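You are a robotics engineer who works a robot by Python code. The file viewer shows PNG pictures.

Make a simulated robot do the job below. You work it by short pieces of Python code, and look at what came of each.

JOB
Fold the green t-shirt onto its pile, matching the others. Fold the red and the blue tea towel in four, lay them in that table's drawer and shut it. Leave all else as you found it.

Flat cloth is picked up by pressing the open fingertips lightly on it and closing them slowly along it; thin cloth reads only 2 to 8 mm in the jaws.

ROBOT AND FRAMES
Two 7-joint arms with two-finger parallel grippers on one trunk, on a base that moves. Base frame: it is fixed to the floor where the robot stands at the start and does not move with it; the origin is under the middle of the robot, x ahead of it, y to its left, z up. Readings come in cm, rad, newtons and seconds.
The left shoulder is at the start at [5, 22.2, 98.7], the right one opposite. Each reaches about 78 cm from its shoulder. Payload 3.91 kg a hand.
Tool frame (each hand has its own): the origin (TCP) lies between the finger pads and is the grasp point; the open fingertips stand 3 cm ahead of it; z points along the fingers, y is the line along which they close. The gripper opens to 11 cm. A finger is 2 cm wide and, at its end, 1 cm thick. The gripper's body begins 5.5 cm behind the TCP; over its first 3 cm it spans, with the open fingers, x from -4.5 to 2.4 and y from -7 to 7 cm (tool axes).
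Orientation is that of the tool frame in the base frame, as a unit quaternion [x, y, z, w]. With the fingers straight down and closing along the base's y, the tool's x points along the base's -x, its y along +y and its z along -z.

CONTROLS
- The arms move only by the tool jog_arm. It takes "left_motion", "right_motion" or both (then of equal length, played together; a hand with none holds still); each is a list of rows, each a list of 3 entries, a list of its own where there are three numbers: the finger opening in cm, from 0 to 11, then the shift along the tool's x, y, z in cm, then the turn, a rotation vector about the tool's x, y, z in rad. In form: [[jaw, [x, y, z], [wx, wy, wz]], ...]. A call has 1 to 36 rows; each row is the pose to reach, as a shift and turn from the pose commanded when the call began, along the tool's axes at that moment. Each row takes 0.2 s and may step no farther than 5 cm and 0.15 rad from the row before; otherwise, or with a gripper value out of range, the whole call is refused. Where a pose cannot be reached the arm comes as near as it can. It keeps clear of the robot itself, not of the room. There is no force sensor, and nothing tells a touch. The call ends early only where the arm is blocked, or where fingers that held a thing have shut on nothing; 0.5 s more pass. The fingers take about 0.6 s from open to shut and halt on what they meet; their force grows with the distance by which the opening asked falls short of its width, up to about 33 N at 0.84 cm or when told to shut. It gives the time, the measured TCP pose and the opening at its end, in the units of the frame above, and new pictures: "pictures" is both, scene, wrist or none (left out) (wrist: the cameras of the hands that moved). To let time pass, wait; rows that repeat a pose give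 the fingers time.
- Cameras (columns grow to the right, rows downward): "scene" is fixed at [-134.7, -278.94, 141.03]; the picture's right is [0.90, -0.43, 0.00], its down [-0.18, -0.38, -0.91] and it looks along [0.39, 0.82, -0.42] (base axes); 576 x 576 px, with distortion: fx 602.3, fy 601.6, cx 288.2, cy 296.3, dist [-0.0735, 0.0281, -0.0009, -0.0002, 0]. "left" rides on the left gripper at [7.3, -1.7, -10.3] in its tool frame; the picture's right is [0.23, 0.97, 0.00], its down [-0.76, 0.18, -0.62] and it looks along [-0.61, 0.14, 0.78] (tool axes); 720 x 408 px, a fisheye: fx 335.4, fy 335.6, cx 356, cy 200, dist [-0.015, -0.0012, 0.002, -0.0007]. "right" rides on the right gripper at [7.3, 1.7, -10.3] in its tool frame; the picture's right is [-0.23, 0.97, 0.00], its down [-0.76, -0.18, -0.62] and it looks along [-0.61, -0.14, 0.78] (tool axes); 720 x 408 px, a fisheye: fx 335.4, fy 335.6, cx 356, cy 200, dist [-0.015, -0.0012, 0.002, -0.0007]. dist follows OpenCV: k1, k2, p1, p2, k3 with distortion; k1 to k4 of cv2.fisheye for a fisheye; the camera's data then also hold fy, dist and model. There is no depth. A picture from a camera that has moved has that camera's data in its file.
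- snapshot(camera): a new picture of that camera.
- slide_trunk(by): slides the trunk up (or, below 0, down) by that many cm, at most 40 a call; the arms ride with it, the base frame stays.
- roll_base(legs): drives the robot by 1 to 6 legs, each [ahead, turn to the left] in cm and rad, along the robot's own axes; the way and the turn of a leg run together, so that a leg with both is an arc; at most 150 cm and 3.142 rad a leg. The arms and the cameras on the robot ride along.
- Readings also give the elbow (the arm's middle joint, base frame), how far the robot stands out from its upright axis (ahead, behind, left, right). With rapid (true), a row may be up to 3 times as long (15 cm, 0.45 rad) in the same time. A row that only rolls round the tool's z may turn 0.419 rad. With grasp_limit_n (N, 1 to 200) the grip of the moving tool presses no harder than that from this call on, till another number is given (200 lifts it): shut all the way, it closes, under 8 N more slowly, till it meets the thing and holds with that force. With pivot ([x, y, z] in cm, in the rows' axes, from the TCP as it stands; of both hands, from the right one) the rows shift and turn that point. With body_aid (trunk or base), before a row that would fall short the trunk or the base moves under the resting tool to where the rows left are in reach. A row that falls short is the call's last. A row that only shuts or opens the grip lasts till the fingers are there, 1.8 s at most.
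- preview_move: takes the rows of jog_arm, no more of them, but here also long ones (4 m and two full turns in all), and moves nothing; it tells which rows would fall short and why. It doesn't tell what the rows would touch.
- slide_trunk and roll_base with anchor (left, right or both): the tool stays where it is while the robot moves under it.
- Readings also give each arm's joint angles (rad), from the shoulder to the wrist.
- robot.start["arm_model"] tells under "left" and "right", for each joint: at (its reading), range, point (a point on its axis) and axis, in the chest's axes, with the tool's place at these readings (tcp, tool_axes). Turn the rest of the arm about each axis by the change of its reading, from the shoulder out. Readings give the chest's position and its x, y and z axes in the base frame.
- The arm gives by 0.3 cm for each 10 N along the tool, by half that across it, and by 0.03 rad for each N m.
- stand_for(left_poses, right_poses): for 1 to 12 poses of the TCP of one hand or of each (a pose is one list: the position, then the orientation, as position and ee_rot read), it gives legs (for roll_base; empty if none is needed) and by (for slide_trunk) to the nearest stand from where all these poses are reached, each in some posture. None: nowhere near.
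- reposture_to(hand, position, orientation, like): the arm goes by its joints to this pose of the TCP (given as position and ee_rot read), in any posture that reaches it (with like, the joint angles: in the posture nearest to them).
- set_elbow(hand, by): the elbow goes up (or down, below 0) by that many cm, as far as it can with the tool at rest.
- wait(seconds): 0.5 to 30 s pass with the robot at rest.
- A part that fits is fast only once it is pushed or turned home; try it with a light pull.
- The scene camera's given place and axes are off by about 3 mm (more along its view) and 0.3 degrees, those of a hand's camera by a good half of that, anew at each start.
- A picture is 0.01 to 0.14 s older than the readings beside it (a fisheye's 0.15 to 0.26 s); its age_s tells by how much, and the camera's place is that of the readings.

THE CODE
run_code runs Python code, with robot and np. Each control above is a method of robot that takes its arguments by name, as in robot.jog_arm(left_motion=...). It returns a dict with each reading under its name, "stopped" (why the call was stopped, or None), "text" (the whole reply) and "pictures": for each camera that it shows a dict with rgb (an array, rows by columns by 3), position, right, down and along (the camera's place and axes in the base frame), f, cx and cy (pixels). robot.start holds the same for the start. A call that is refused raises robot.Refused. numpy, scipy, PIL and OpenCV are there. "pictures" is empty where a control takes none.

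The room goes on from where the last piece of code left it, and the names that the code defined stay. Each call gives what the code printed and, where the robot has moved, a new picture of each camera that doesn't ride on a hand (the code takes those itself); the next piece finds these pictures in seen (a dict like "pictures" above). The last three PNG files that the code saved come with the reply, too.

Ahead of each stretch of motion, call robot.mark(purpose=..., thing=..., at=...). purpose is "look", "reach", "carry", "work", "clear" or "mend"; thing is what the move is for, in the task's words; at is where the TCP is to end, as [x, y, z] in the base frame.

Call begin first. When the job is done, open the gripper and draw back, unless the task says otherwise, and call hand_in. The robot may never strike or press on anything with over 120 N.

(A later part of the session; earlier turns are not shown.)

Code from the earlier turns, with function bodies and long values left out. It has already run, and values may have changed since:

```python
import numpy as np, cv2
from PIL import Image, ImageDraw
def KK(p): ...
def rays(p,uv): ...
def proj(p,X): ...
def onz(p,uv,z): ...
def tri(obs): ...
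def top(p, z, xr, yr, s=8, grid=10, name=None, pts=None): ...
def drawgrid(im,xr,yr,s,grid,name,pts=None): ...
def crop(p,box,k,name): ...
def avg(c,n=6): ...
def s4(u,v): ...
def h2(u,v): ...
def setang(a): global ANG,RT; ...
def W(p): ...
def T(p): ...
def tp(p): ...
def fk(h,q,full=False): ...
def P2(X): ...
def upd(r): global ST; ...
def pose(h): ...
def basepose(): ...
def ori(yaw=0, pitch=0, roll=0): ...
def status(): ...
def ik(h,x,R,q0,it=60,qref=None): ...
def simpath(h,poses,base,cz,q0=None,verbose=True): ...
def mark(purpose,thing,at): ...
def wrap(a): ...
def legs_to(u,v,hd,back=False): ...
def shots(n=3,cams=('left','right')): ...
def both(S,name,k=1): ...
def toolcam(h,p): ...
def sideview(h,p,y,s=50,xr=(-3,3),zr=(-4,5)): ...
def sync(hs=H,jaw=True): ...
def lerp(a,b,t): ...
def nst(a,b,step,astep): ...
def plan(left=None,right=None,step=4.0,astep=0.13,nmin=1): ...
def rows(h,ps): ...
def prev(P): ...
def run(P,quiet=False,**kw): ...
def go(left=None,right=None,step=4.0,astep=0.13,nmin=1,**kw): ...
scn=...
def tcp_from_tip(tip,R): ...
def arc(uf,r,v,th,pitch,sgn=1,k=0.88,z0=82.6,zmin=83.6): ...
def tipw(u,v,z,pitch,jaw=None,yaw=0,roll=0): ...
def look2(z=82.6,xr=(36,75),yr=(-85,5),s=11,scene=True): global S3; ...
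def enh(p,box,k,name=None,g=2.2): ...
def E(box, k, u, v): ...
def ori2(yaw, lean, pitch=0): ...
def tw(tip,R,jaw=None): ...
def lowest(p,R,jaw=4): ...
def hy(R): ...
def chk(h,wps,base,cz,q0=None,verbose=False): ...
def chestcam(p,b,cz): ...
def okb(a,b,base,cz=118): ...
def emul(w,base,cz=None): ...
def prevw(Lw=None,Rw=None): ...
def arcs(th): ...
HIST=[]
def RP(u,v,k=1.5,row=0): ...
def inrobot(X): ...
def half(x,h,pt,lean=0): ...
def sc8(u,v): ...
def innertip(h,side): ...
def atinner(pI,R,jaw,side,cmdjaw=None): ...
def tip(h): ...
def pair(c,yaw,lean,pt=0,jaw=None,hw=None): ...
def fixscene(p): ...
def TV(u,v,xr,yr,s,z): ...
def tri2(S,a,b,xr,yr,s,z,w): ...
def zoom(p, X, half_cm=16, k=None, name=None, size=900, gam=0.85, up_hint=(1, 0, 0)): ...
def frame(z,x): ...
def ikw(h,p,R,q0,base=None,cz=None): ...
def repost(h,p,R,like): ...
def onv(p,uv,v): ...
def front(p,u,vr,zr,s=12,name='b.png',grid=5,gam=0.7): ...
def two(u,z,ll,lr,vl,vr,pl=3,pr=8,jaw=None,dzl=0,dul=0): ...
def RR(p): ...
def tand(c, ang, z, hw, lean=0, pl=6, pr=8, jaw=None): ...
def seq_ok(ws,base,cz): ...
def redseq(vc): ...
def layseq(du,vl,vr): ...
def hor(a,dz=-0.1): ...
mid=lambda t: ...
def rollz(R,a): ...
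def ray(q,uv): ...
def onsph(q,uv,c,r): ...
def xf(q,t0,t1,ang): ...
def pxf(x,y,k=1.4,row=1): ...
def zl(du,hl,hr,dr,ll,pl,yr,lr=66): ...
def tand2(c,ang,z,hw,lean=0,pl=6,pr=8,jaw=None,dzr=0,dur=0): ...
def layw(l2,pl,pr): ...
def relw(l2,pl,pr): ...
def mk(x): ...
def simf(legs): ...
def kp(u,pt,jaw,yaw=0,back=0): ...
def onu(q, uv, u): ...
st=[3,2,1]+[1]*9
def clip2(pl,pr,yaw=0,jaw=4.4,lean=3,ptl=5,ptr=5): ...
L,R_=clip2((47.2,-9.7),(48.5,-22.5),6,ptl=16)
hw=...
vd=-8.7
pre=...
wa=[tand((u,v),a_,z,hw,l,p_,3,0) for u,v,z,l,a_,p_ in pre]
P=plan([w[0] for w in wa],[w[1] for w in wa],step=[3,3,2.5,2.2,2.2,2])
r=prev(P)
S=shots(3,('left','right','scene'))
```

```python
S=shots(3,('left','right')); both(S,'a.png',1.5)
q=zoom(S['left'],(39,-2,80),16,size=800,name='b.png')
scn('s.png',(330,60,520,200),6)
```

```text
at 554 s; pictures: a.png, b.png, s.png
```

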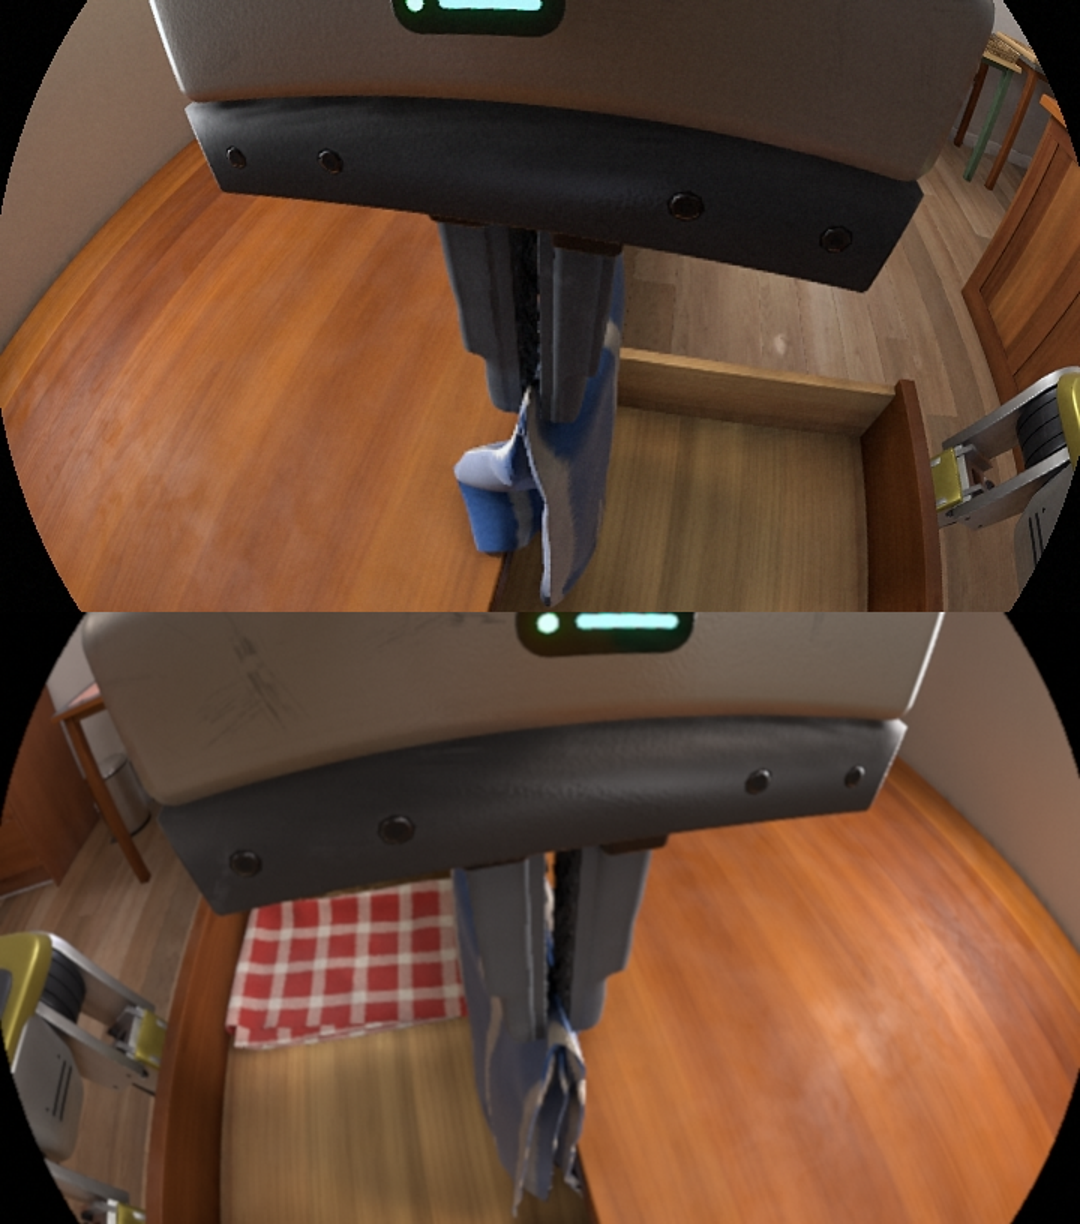

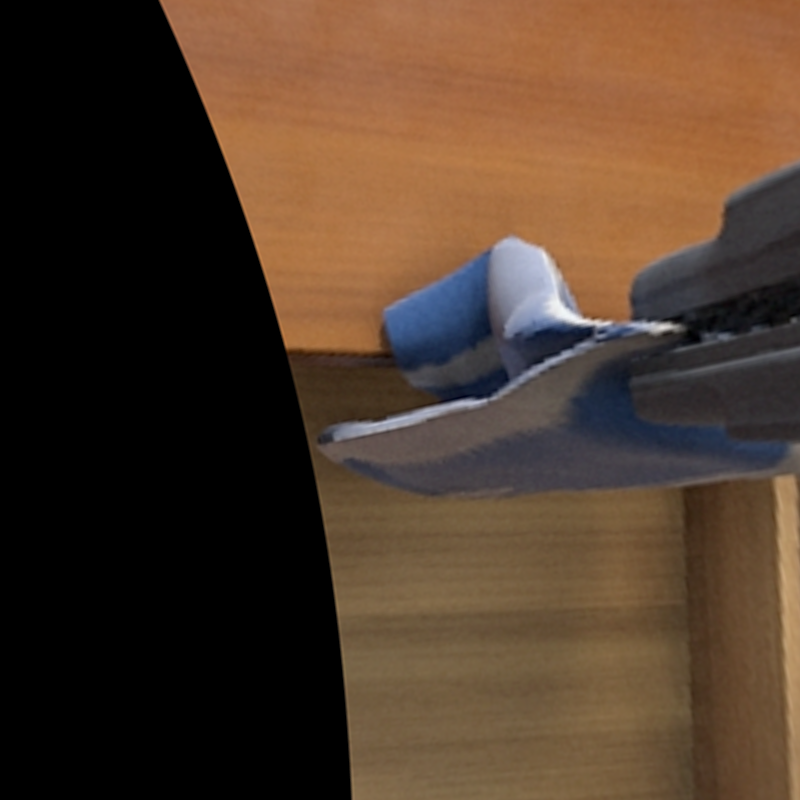

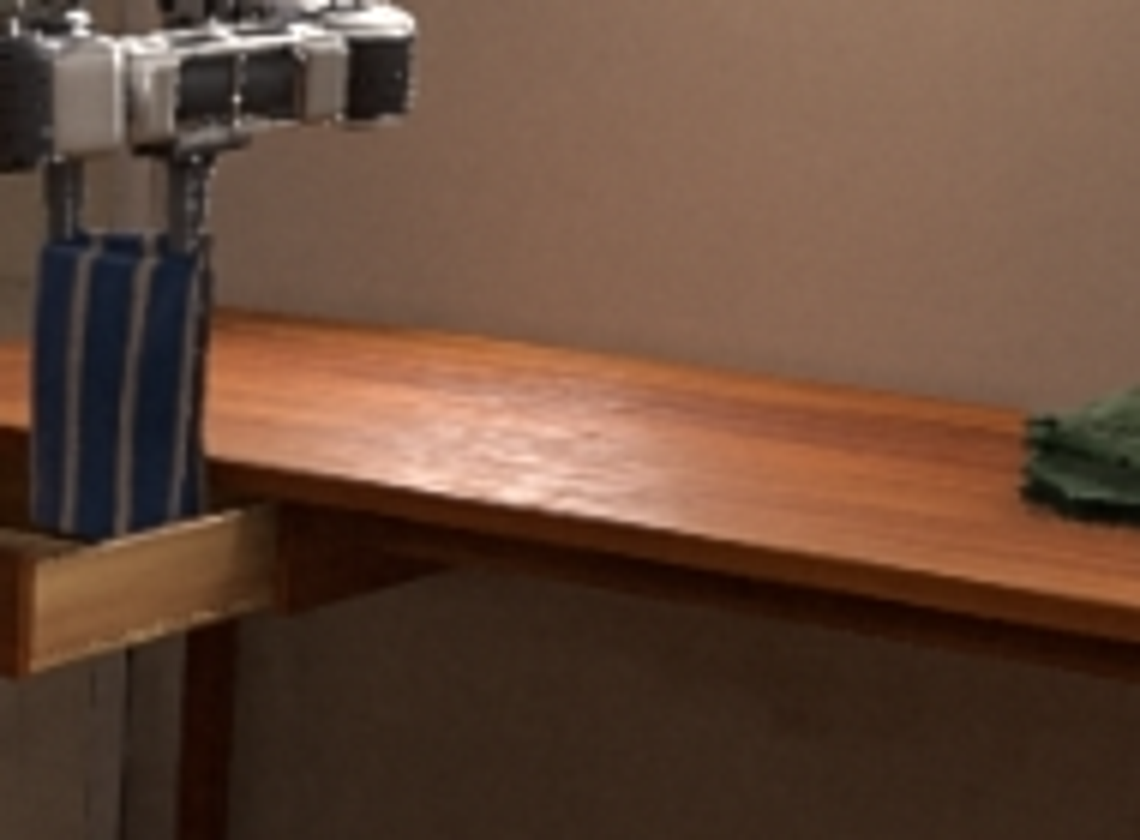

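```python
print(type(HIST),len(HIST))
for k in (HIST[-6:] if isinstance(HIST,list) else list(HIST.items())[-6:]):
    print(type(k), (list(k.keys()) if isinstance(k,dict) else [type(x) for x in k]))
for px in [(385,310),(410,385),(510,238),(490,250),(320,438),(520,335)]:
    print(px,[np.round(onz(q,px,z),1) for z in (97,90,82.13,73.5)])
print(S['left']['position'])
```

```text
<class 'list'> 35
<class 'tuple'> [<class 'dict'>, <class 'dict'>]
<class 'tuple'> [<class 'dict'>, <class 'dict'>]
<class 'tuple'> [<class 'dict'>, <class 'dict'>]
<class 'tuple'> [<class 'dict'>, <class 'dict'>]
<class 'tuple'> [<class 'dict'>, <class 'dict'>]
<class 'tuple'> [<class 'dict'>, <class 'dict'>]
(385, 310) [array([[38.7,  2.3, 97. ]]), array([[40.3,  0.8, 90. ]]), array([[42.1, -0.9, 82.1]]), array([[44.1, -2.8, 73.5]])]
(410, 385) [array([[37.3,  1.8, 97. ]]), array([[38.2,  0.1, 90. ]]), array([[39.3, -1.9, 82.1]]), array([[40.5, -4. , 73.5]])]
(510, 238) [array([[40.4, -0.3, 97. ]]), array([[42.7, -3. , 90. ]]), array([[45.3, -6. , 82.1]]), array([[48.1, -9.3, 73.5]])]
(490, 250) [array([[40.1,  0.1, 97. ]]), array([[42.3, -2.4, 90. ]]), array([[44.7, -5.1, 82.1]]), array([[47.4, -8.2, 73.5]])]
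(320, 438) [array([[36.2,  3.5, 97. ]]), array([[36.7,  2.6, 90. ]]), array([[37.3,  1.5, 82.1]]), array([[37.9,  0.3, 73.5]])]
(520, 335) [array([[38.4, -0.5, 97. ]]), array([[39.8, -3.2, 90. ]]), array([[41.4, -6.3, 82.1]]), array([[43.2, -9.7, 73.5]])]
[ 35.16   5.69 112.68]
at 554 s; pictures: none, as the robot has not moved
```

```python
for k in HIST[-4:]: print([list(x.keys()) for x in k])
ims=[]
for k in HIST[-4:]:
    for x in k:
        if 'left' in x and isinstance(x['left'],dict) and 'rgb' in x['left']:
            p=x['left']; print(p['position'])
            ims.append(p['rgb'][::-1,::-1])
        elif 'rgb' in x:
            print(x['position']); ims.append(x['rgb'][::-1,::-1])
print(len(ims))
if ims:
    ims=ims[-8:]
    if len(ims)%2: ims.append(ims[-1]*0)
    Image.fromarray(np.vstack([np.hstack(ims[i:i+2]) for i in range(0,len(ims),2)])).save('a.png')
```

```text
[['stopped', 'text', 't', 'left_position', 'left_ee_rot', 'left_opening', 'left_joint angles', 'left_elbow', 'right_position', 'right_ee_rot', 'right_opening', 'right_joint angles', 'right_elbow', 'trunk travel left (down, up)', 'robot x, y, heading', 'stands out', 'chest position', 'chest axes', 'pictures', 'arm_model', "left joints allow a turn about the tool's z of", "right joints allow a turn about the tool's z of", 'stopped in leg 3', 'stopped in leg 1'], ['left', 'right']]
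[['stopped', 'text', 't', 'left_position', 'left_ee_rot', 'left_opening', 'left_joint angles', 'left_elbow', 'right_position', 'right_ee_rot', 'right_opening', 'right_joint angles', 'right_elbow', 'trunk travel left (down, up)', 'robot x, y, heading', 'stands out', 'chest position', 'chest axes', 'pictures', 'arm_model', "left joints allow a turn about the tool's z of", "right joints allow a turn about the tool's z of", 'stopped in leg 3', 'stopped in leg 1'], ['left', 'right']]
[['stopped', 'text', 't', 'left_position', 'left_ee_rot', 'left_opening', 'left_joint angles', 'left_elbow', 'right_position', 'right_ee_rot', 'right_opening', 'right_joint angles', 'right_elbow', 'trunk travel left (down, up)', 'robot x, y, heading', 'stands out', 'chest position', 'chest axes', 'pictures', 'arm_model', "left joints allow a turn about the tool's z of", "right joints allow a turn about the tool's z of", 'stopped in leg 3', 'stopped in leg 1'], ['left', 'right']]
[['stopped', 'text', 't', 'left_position', 'left_ee_rot', 'left_opening', 'left_joint angles', 'left_elbow', 'right_position', 'right_ee_rot', 'right_opening', 'right_joint angles', 'right_elbow', 'trunk travel left (down, up)', 'robot x, y, heading', 'stands out', 'chest position', 'chest axes', 'pictures', 'arm_model', "left joints allow a turn about the tool's z of", "right joints allow a turn about the tool's z of", 'stopped in leg 3', 'stopped in leg 1'], ['left', 'right']]
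[ 23.89  26.9  111.05]
[ 25.21  22.87 105.44]
[ 37.57  22.98 105.43]
[ 26.4   19.9  102.98]
4
at 554 s; pictures: a.png
```

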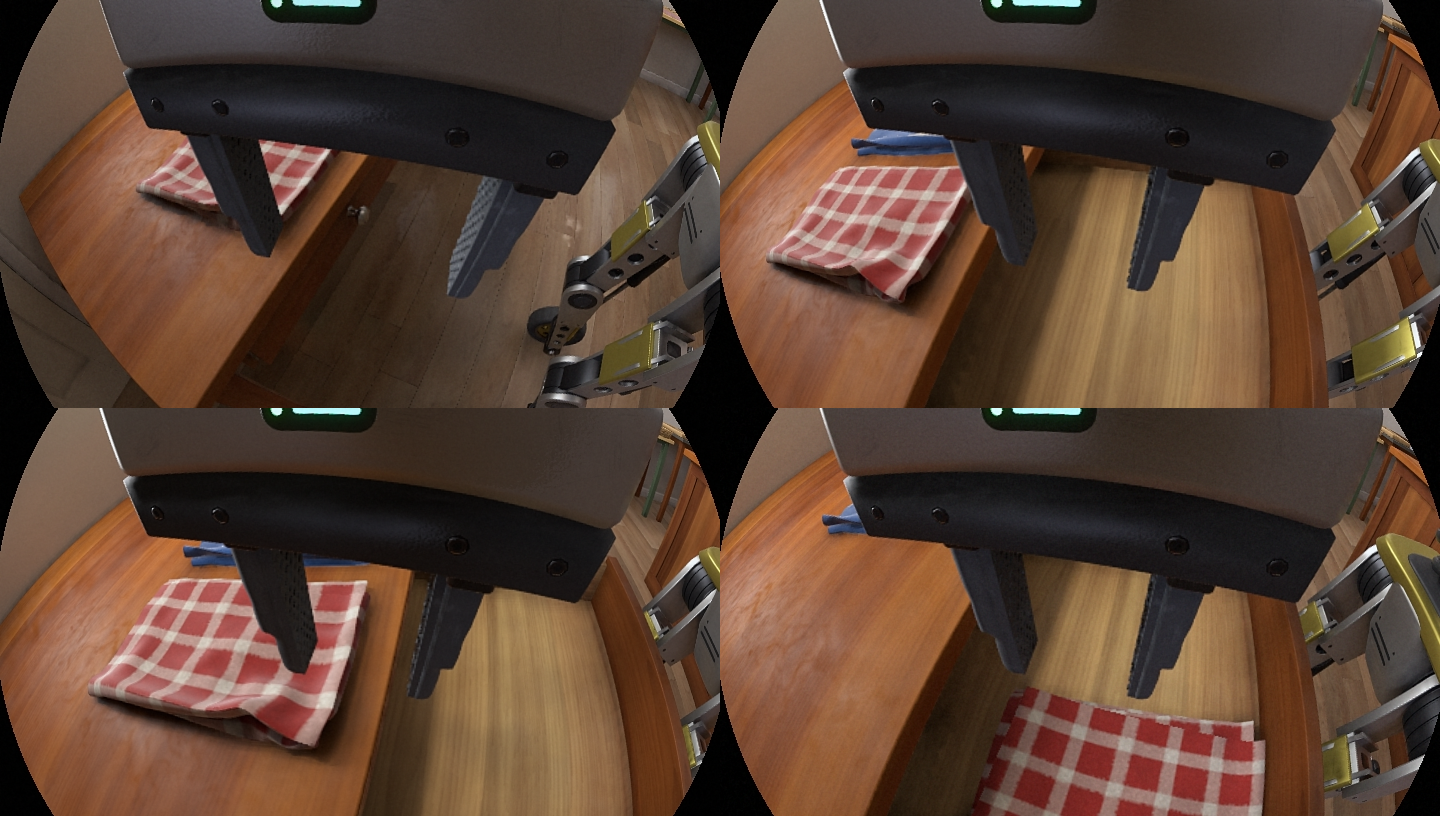

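```python
mark('carry','blue tea towel',(33.3,vd,102.8))
a,b=tand((33.3,vd),0,99.8,hw,0,3,3,0)
P=plan([a],[b],step=1.5)
r=prev(P)
if 'every row' in r['text']: run(P)
S=shots(3,('left','right')); both(S,'a.png',1.5)
q=zoom(S['left'],(35,-2,80),16,size=800,name='b.png')
scn('s.png',(300,60,490,200),6)
```

```text
3 rows; every row is in reach
err {'left': array([-0.1 ,  0.05,  0.06]), 'right': array([ 0.03, -0.01,  0.  ])} open [0.37, 0.51] cz 115.66
at 559 s; pictures: scene, a.png, b.png, s.png
```

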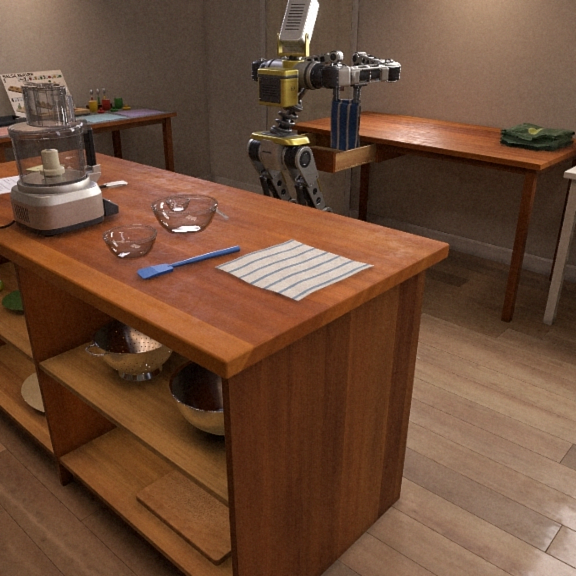

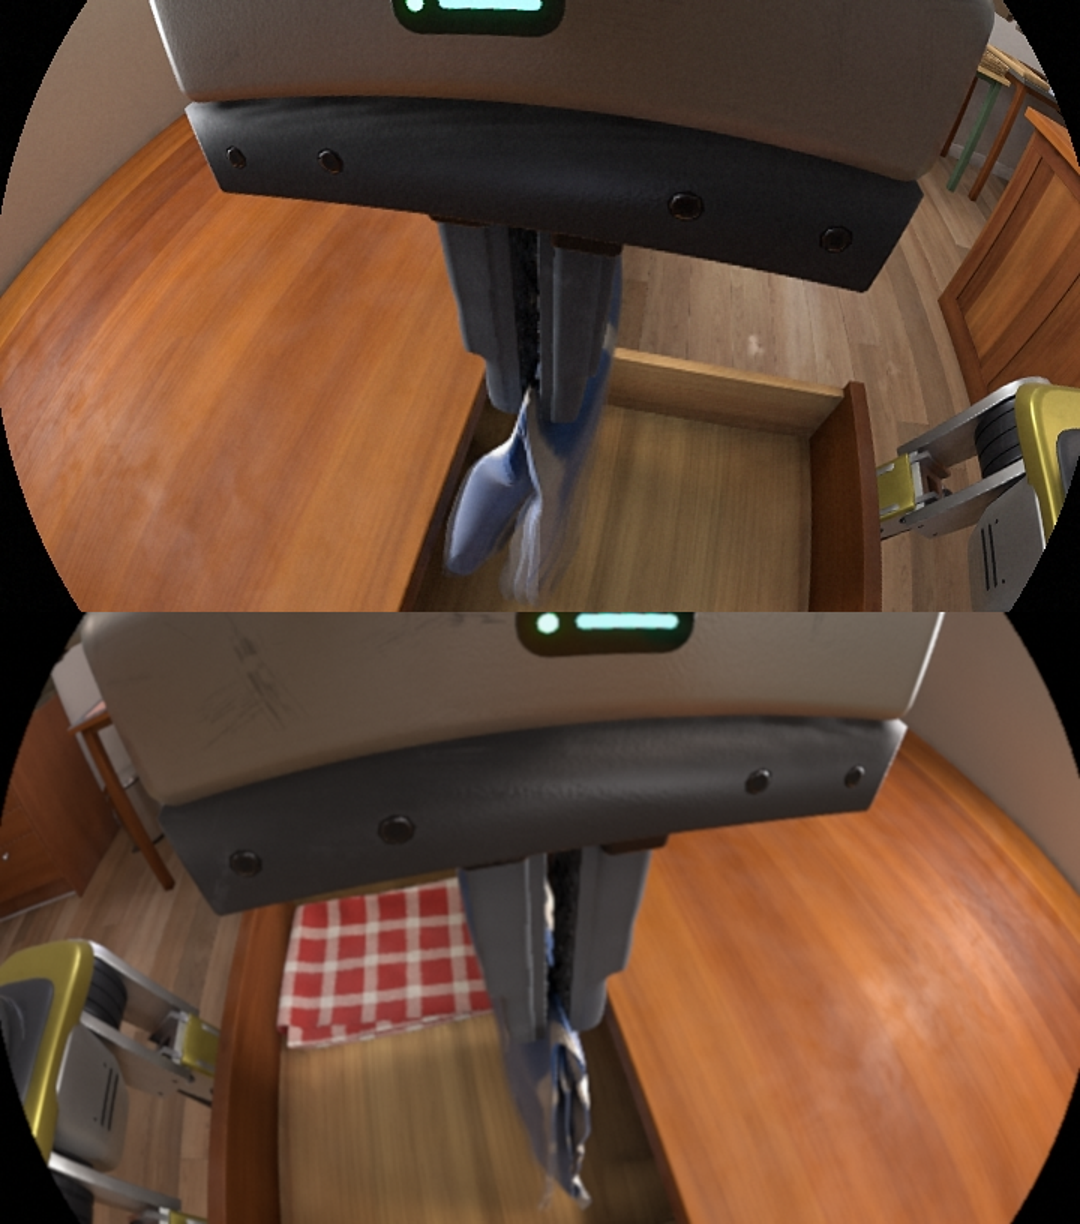

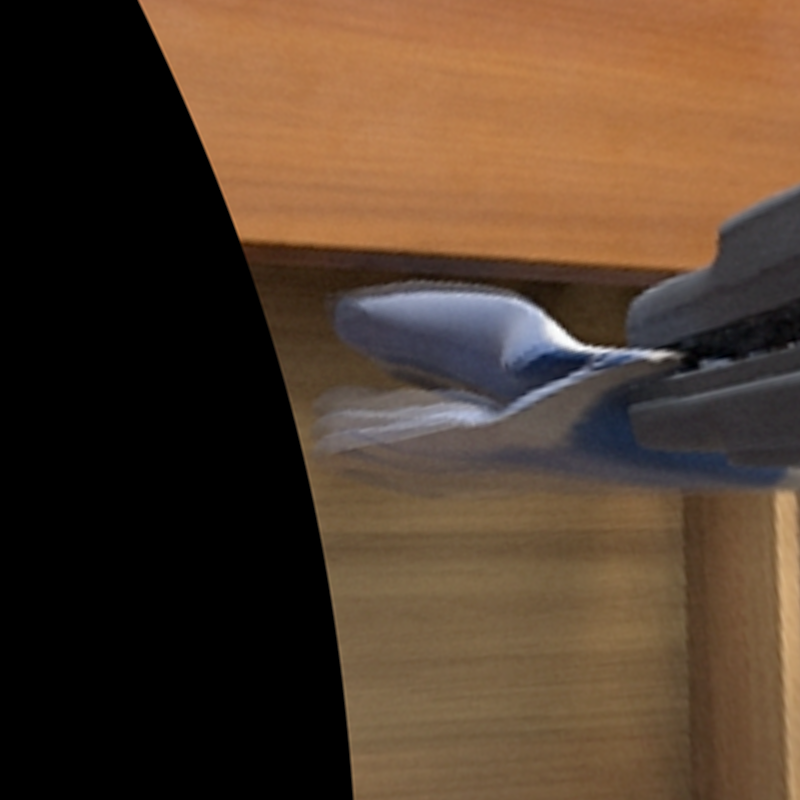

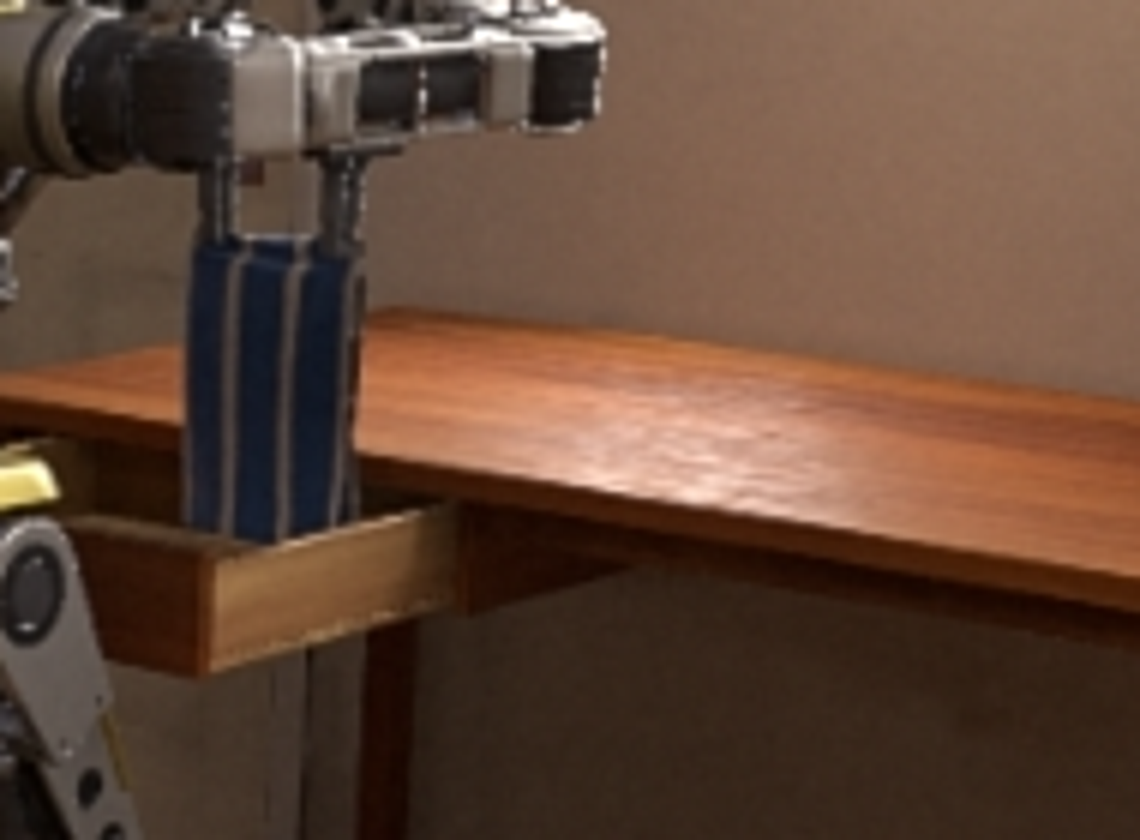

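```python
import time
time.sleep(2)
S=shots(3,('left','right')); both(S,'a.png',1.5)
q=zoom(S['left'],(35,-2,80),14,size=800,name='b.png',gam=0.7)
q2=zoom(S['right'],(35,-16,80),14,size=800,name='c.png',gam=0.7)
print(S['left']['position'],S['right']['position'])
```

```text
[ 31.6    5.73 112.76] [ 31.64 -23.06 112.61]
at 559 s; pictures: a.png, b.png, c.png
```

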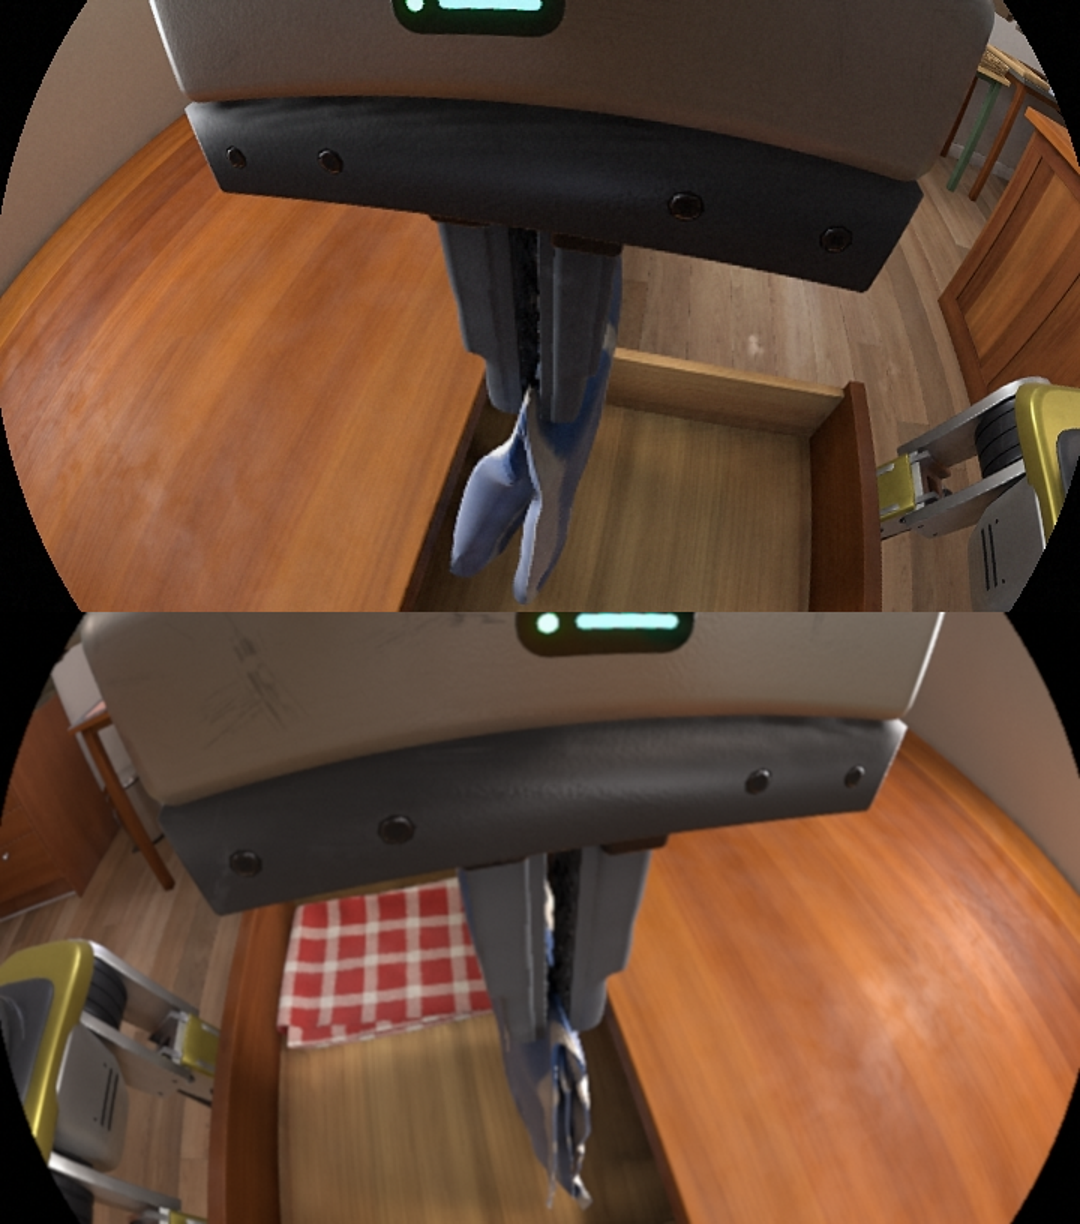

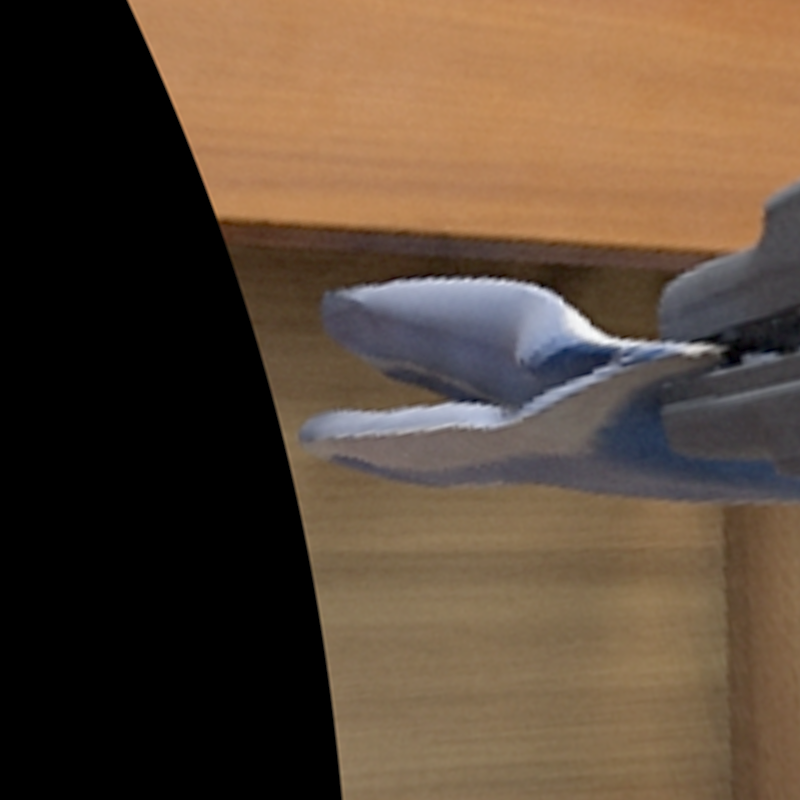

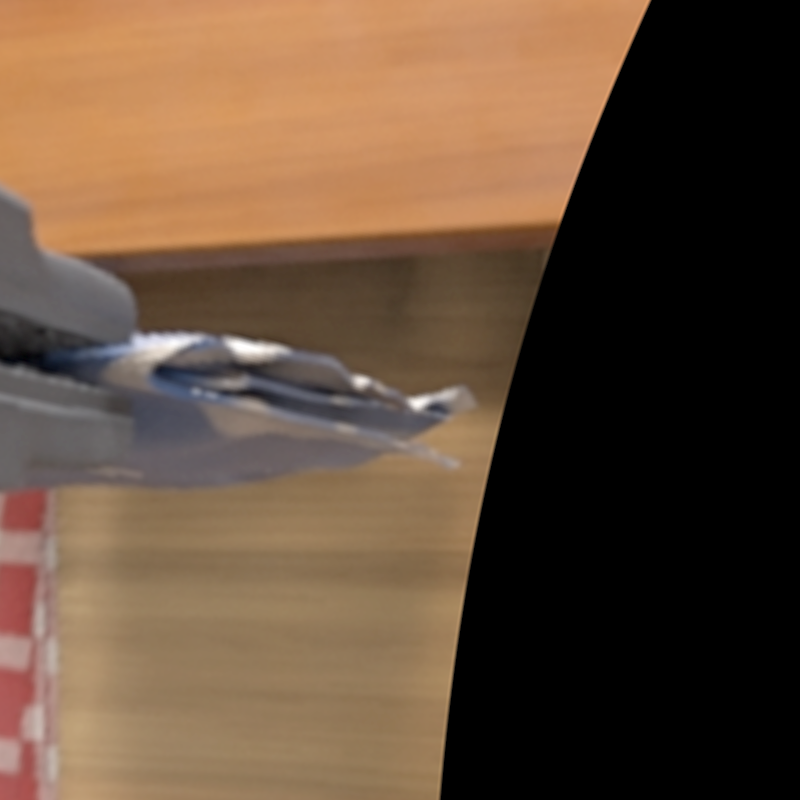

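```python
mark('carry','blue tea towel',(13.8,vd,77.6))
w=[tand((35.5,vd),0,98.3,hw,2,3,3,0),tand((39.0,vd),0,97.9,hw,4,4,4,0)]
P=plan([x[0] for x in w],[x[1] for x in w],step=[1.2,0.9])
r=prev(P)
if 'every row' in r['text']: run(P)
time.sleep(1)
S=shots(3,('left','right')); both(S,'a.png',1.5)
q=zoom(S['left'],(39,-2,78),14,size=800,name='b.png',gam=0.7)
q2=zoom(S['right'],(39,-16,78),14,size=800,name='c.png',gam=0.7)
```

```text
7 rows; every row is in reach
err {'left': array([-0.02,  0.07,  0.02]), 'right': array([ 0.08, -0.02,  0.01])} open [0.37, 0.51] cz 115.74
at 562 s; pictures: scene, a.png, b.png, c.png
```

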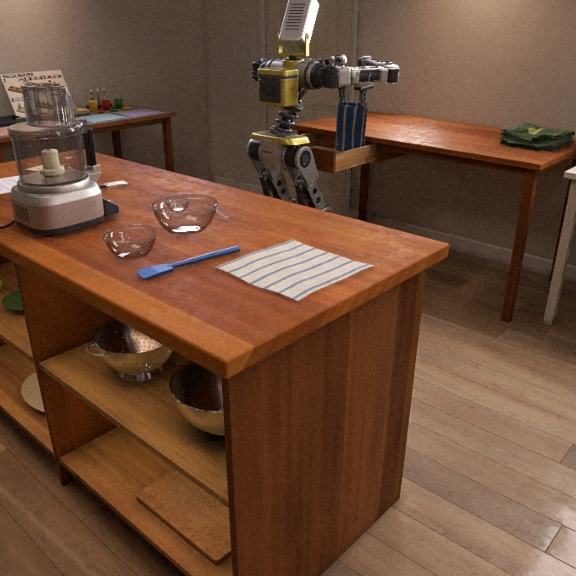

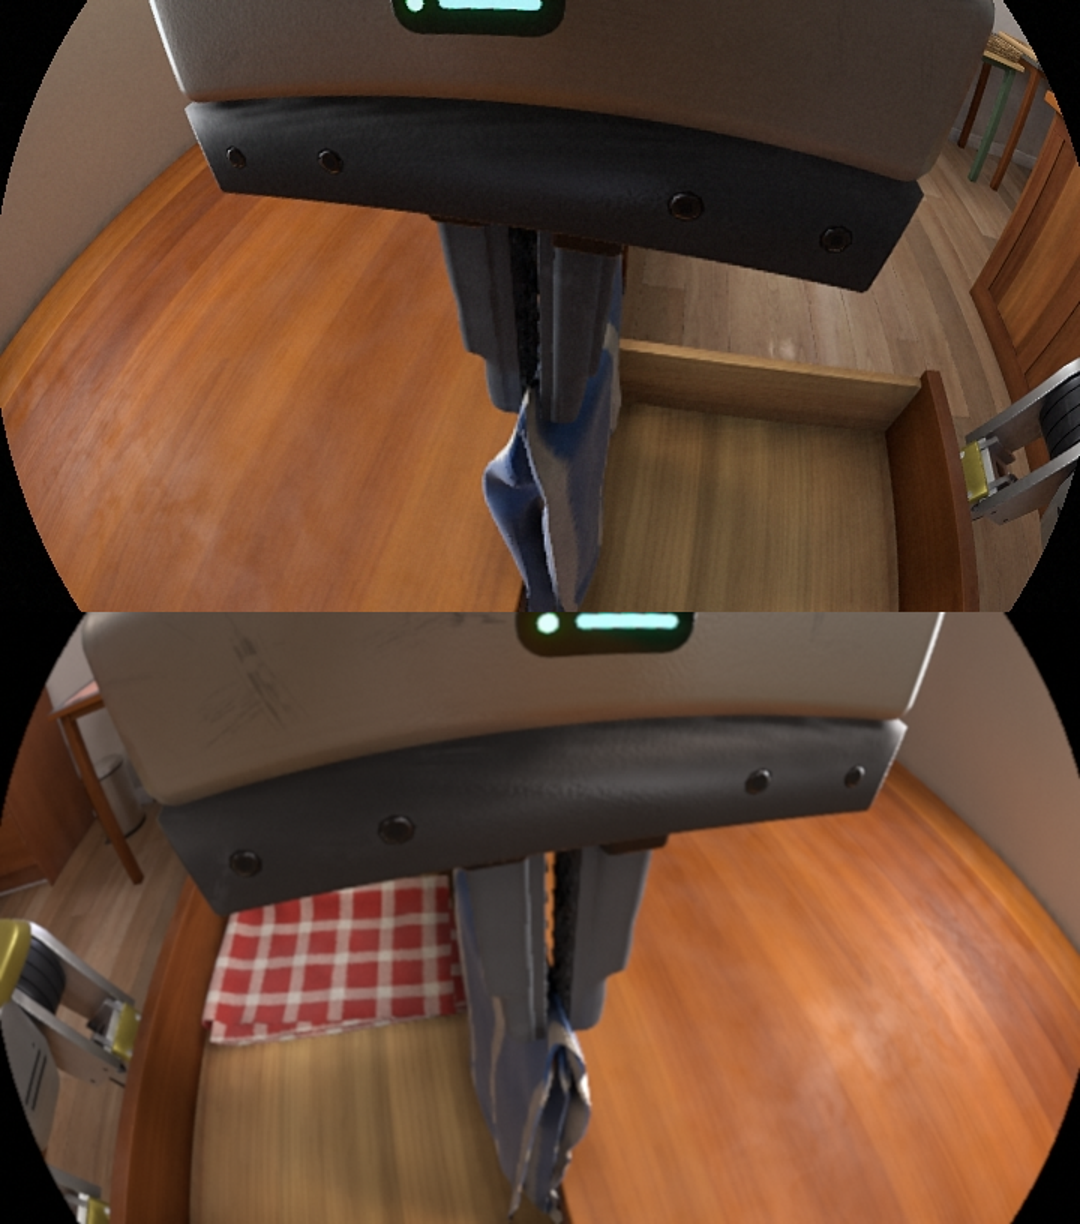

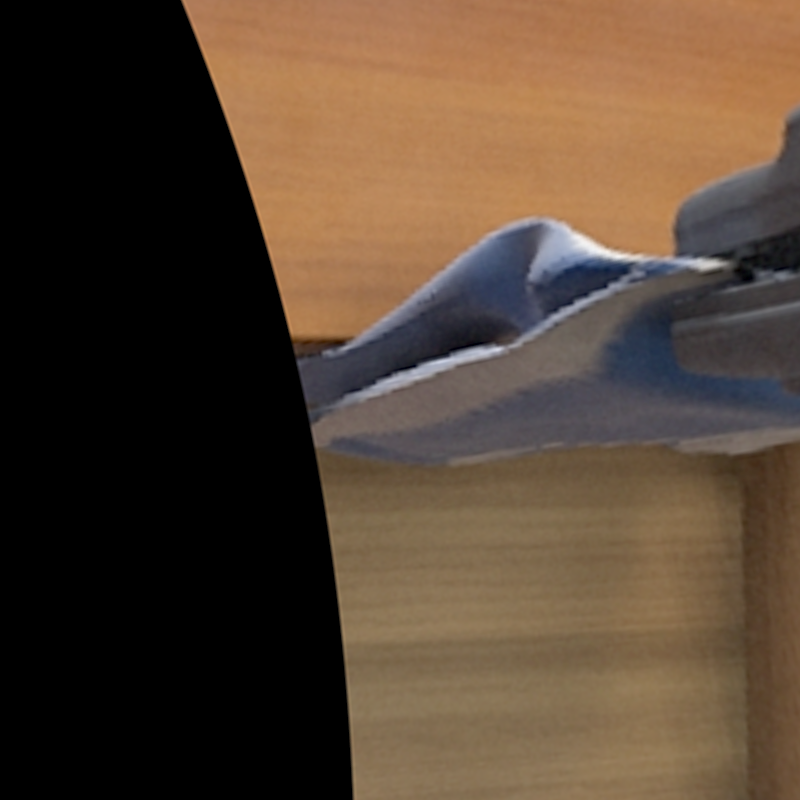

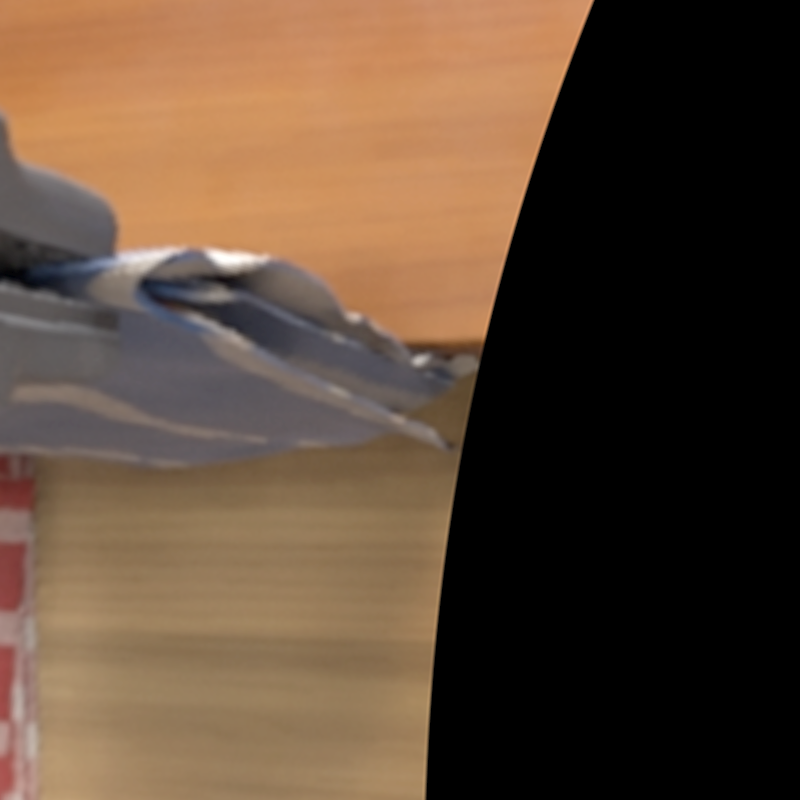

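```python
pts=[(35.5,95.8,6),(33.4,93.4,8),(30.1,90.0,10),(25.4,85.1,12),(20.5,80.2,12),(16,76.3,9),(13.8,74.6,6)]
w=[tand2((u,vd),0,z,hw,l,4,4,0,0,0) for u,z,l in pts]
P=plan([x[0] for x in w],[x[1] for x in w],step=[4.5,3.4,2.6,2.5,2.5,2.2,1.6])
print([np.round(p[0],1) for p in P['left']])
r=prev(P)
```

```text
[array([35.2, -2. , 98.7]), array([33. , -2. , 96.3]), array([31.3, -2. , 94.6]), array([29.6, -2. , 92.8]), array([28. , -2. , 91.2]), array([26.4, -2. , 89.6]), array([24.8, -2. , 87.9]), array([23.2, -2. , 86.3]), array([21.5, -2. , 84.7]), array([19.9, -2. , 83. ]), array([18.4, -2. , 81.7]), array([17. , -2. , 80.4]), array([15.5, -2. , 79.2]), array([14.5, -2. , 78.3]), array([13.5, -2. , 77.5])]
15 rows; every row is in reach
at 562 s; pictures: scene
```

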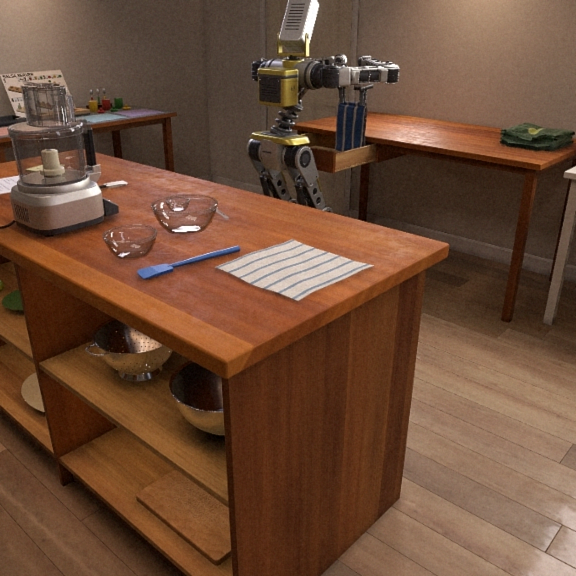

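```python
run(P)
look2(70,(4,44),(-26,14),12,scene=False)
```

```text
err {'left': array([-0.08,  0.03,  0.12]), 'right': array([ 0.04, -0.02,  0.02])} open [0.37, 0.51] cz 115.76
at 565 s; pictures: scene, a.png, b.png
```

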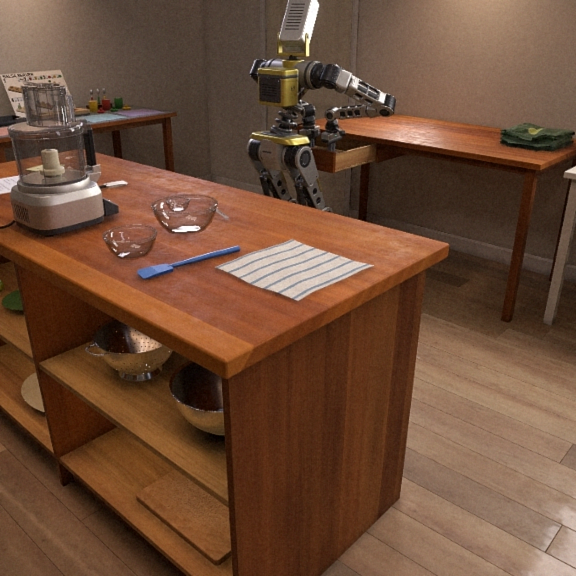

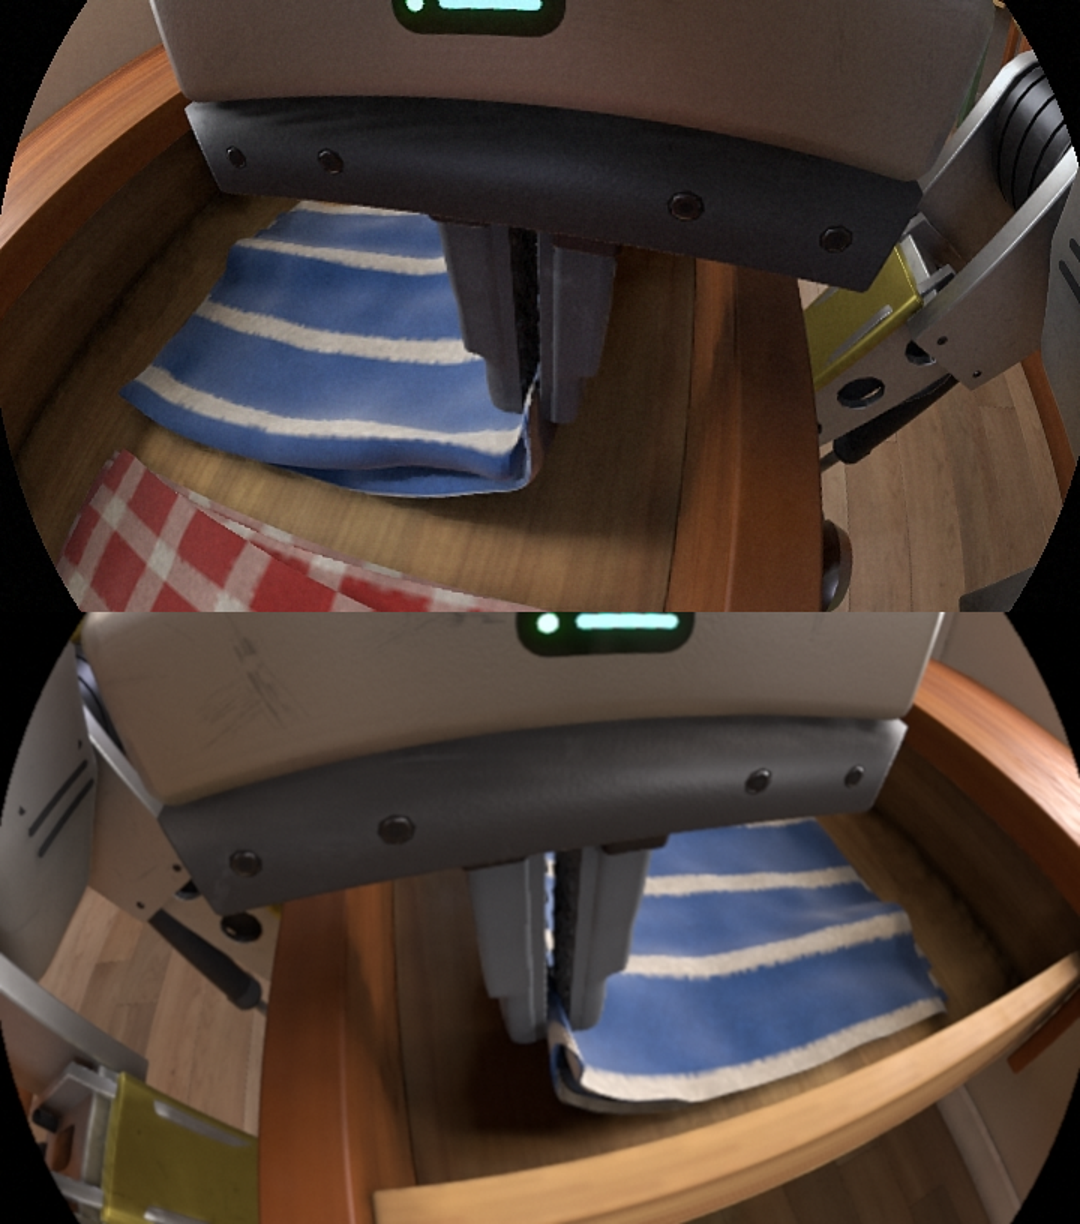

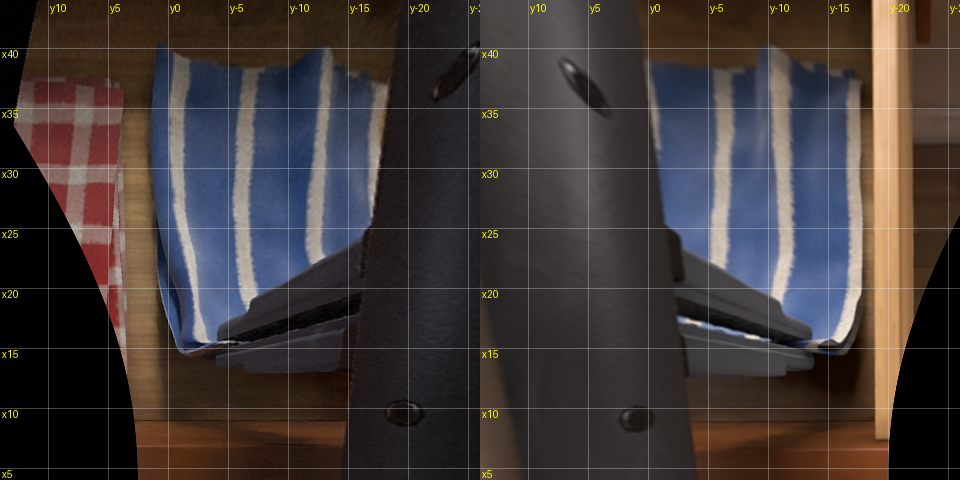

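```python
S=shots(6,('left','right'))
a=zoom(S['left'],(36,-7,70),13,size=800,gam=0.65,up_hint=(0,0,1))
b=zoom(S['right'],(36,-10,70),13,size=800,gam=0.65,up_hint=(0,0,1))
Image.fromarray(np.hstack([a['rgb'][150:650],b['rgb'][150:650]])).save('a.png')
```

```text
at 565 s; pictures: a.png
```

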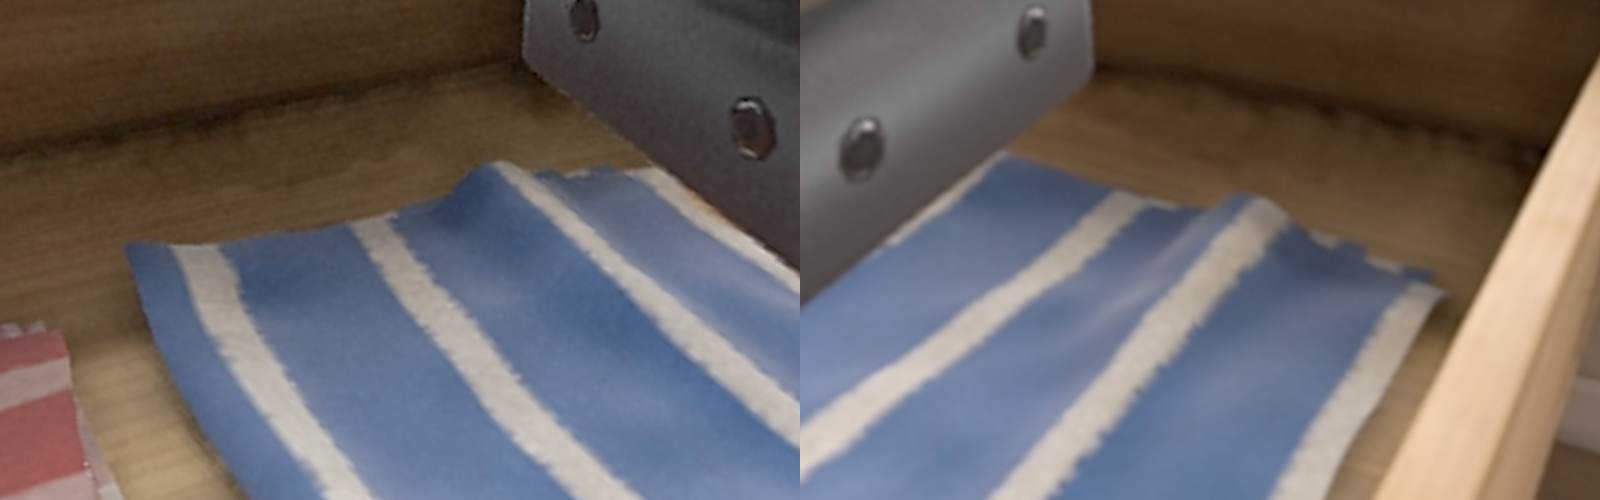

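```python
mark('clear','blue tea towel',(19,vd,93))
pts=[(13.3,73.8,6,0),(13.3,73.8,6,2.0),(13.0,78.5,0,2.0),(17,82.5,-6,3.5)]
w=[tand2((u,vd),0,z,hw,l,4,4,j,0,0) for u,z,l,j in pts]
P=plan([x[0] for x in w],[x[1] for x in w],step=[1.2,1,1.8,2.2],nmin=[1,2,1,1])
r=prev(P)
if 'every row' in r['text']: run(P)
look2(70,(4,44),(-26,14),12,scene=False)
```

```text
9 rows; every row is in reach
err {'left': array([-0.01,  0.03,  0.09]), 'right': array([ 0.01, -0.06,  0.08])} open [3.54, 3.5] cz 115.76
at 569 s; pictures: scene, a.png, b.png
```

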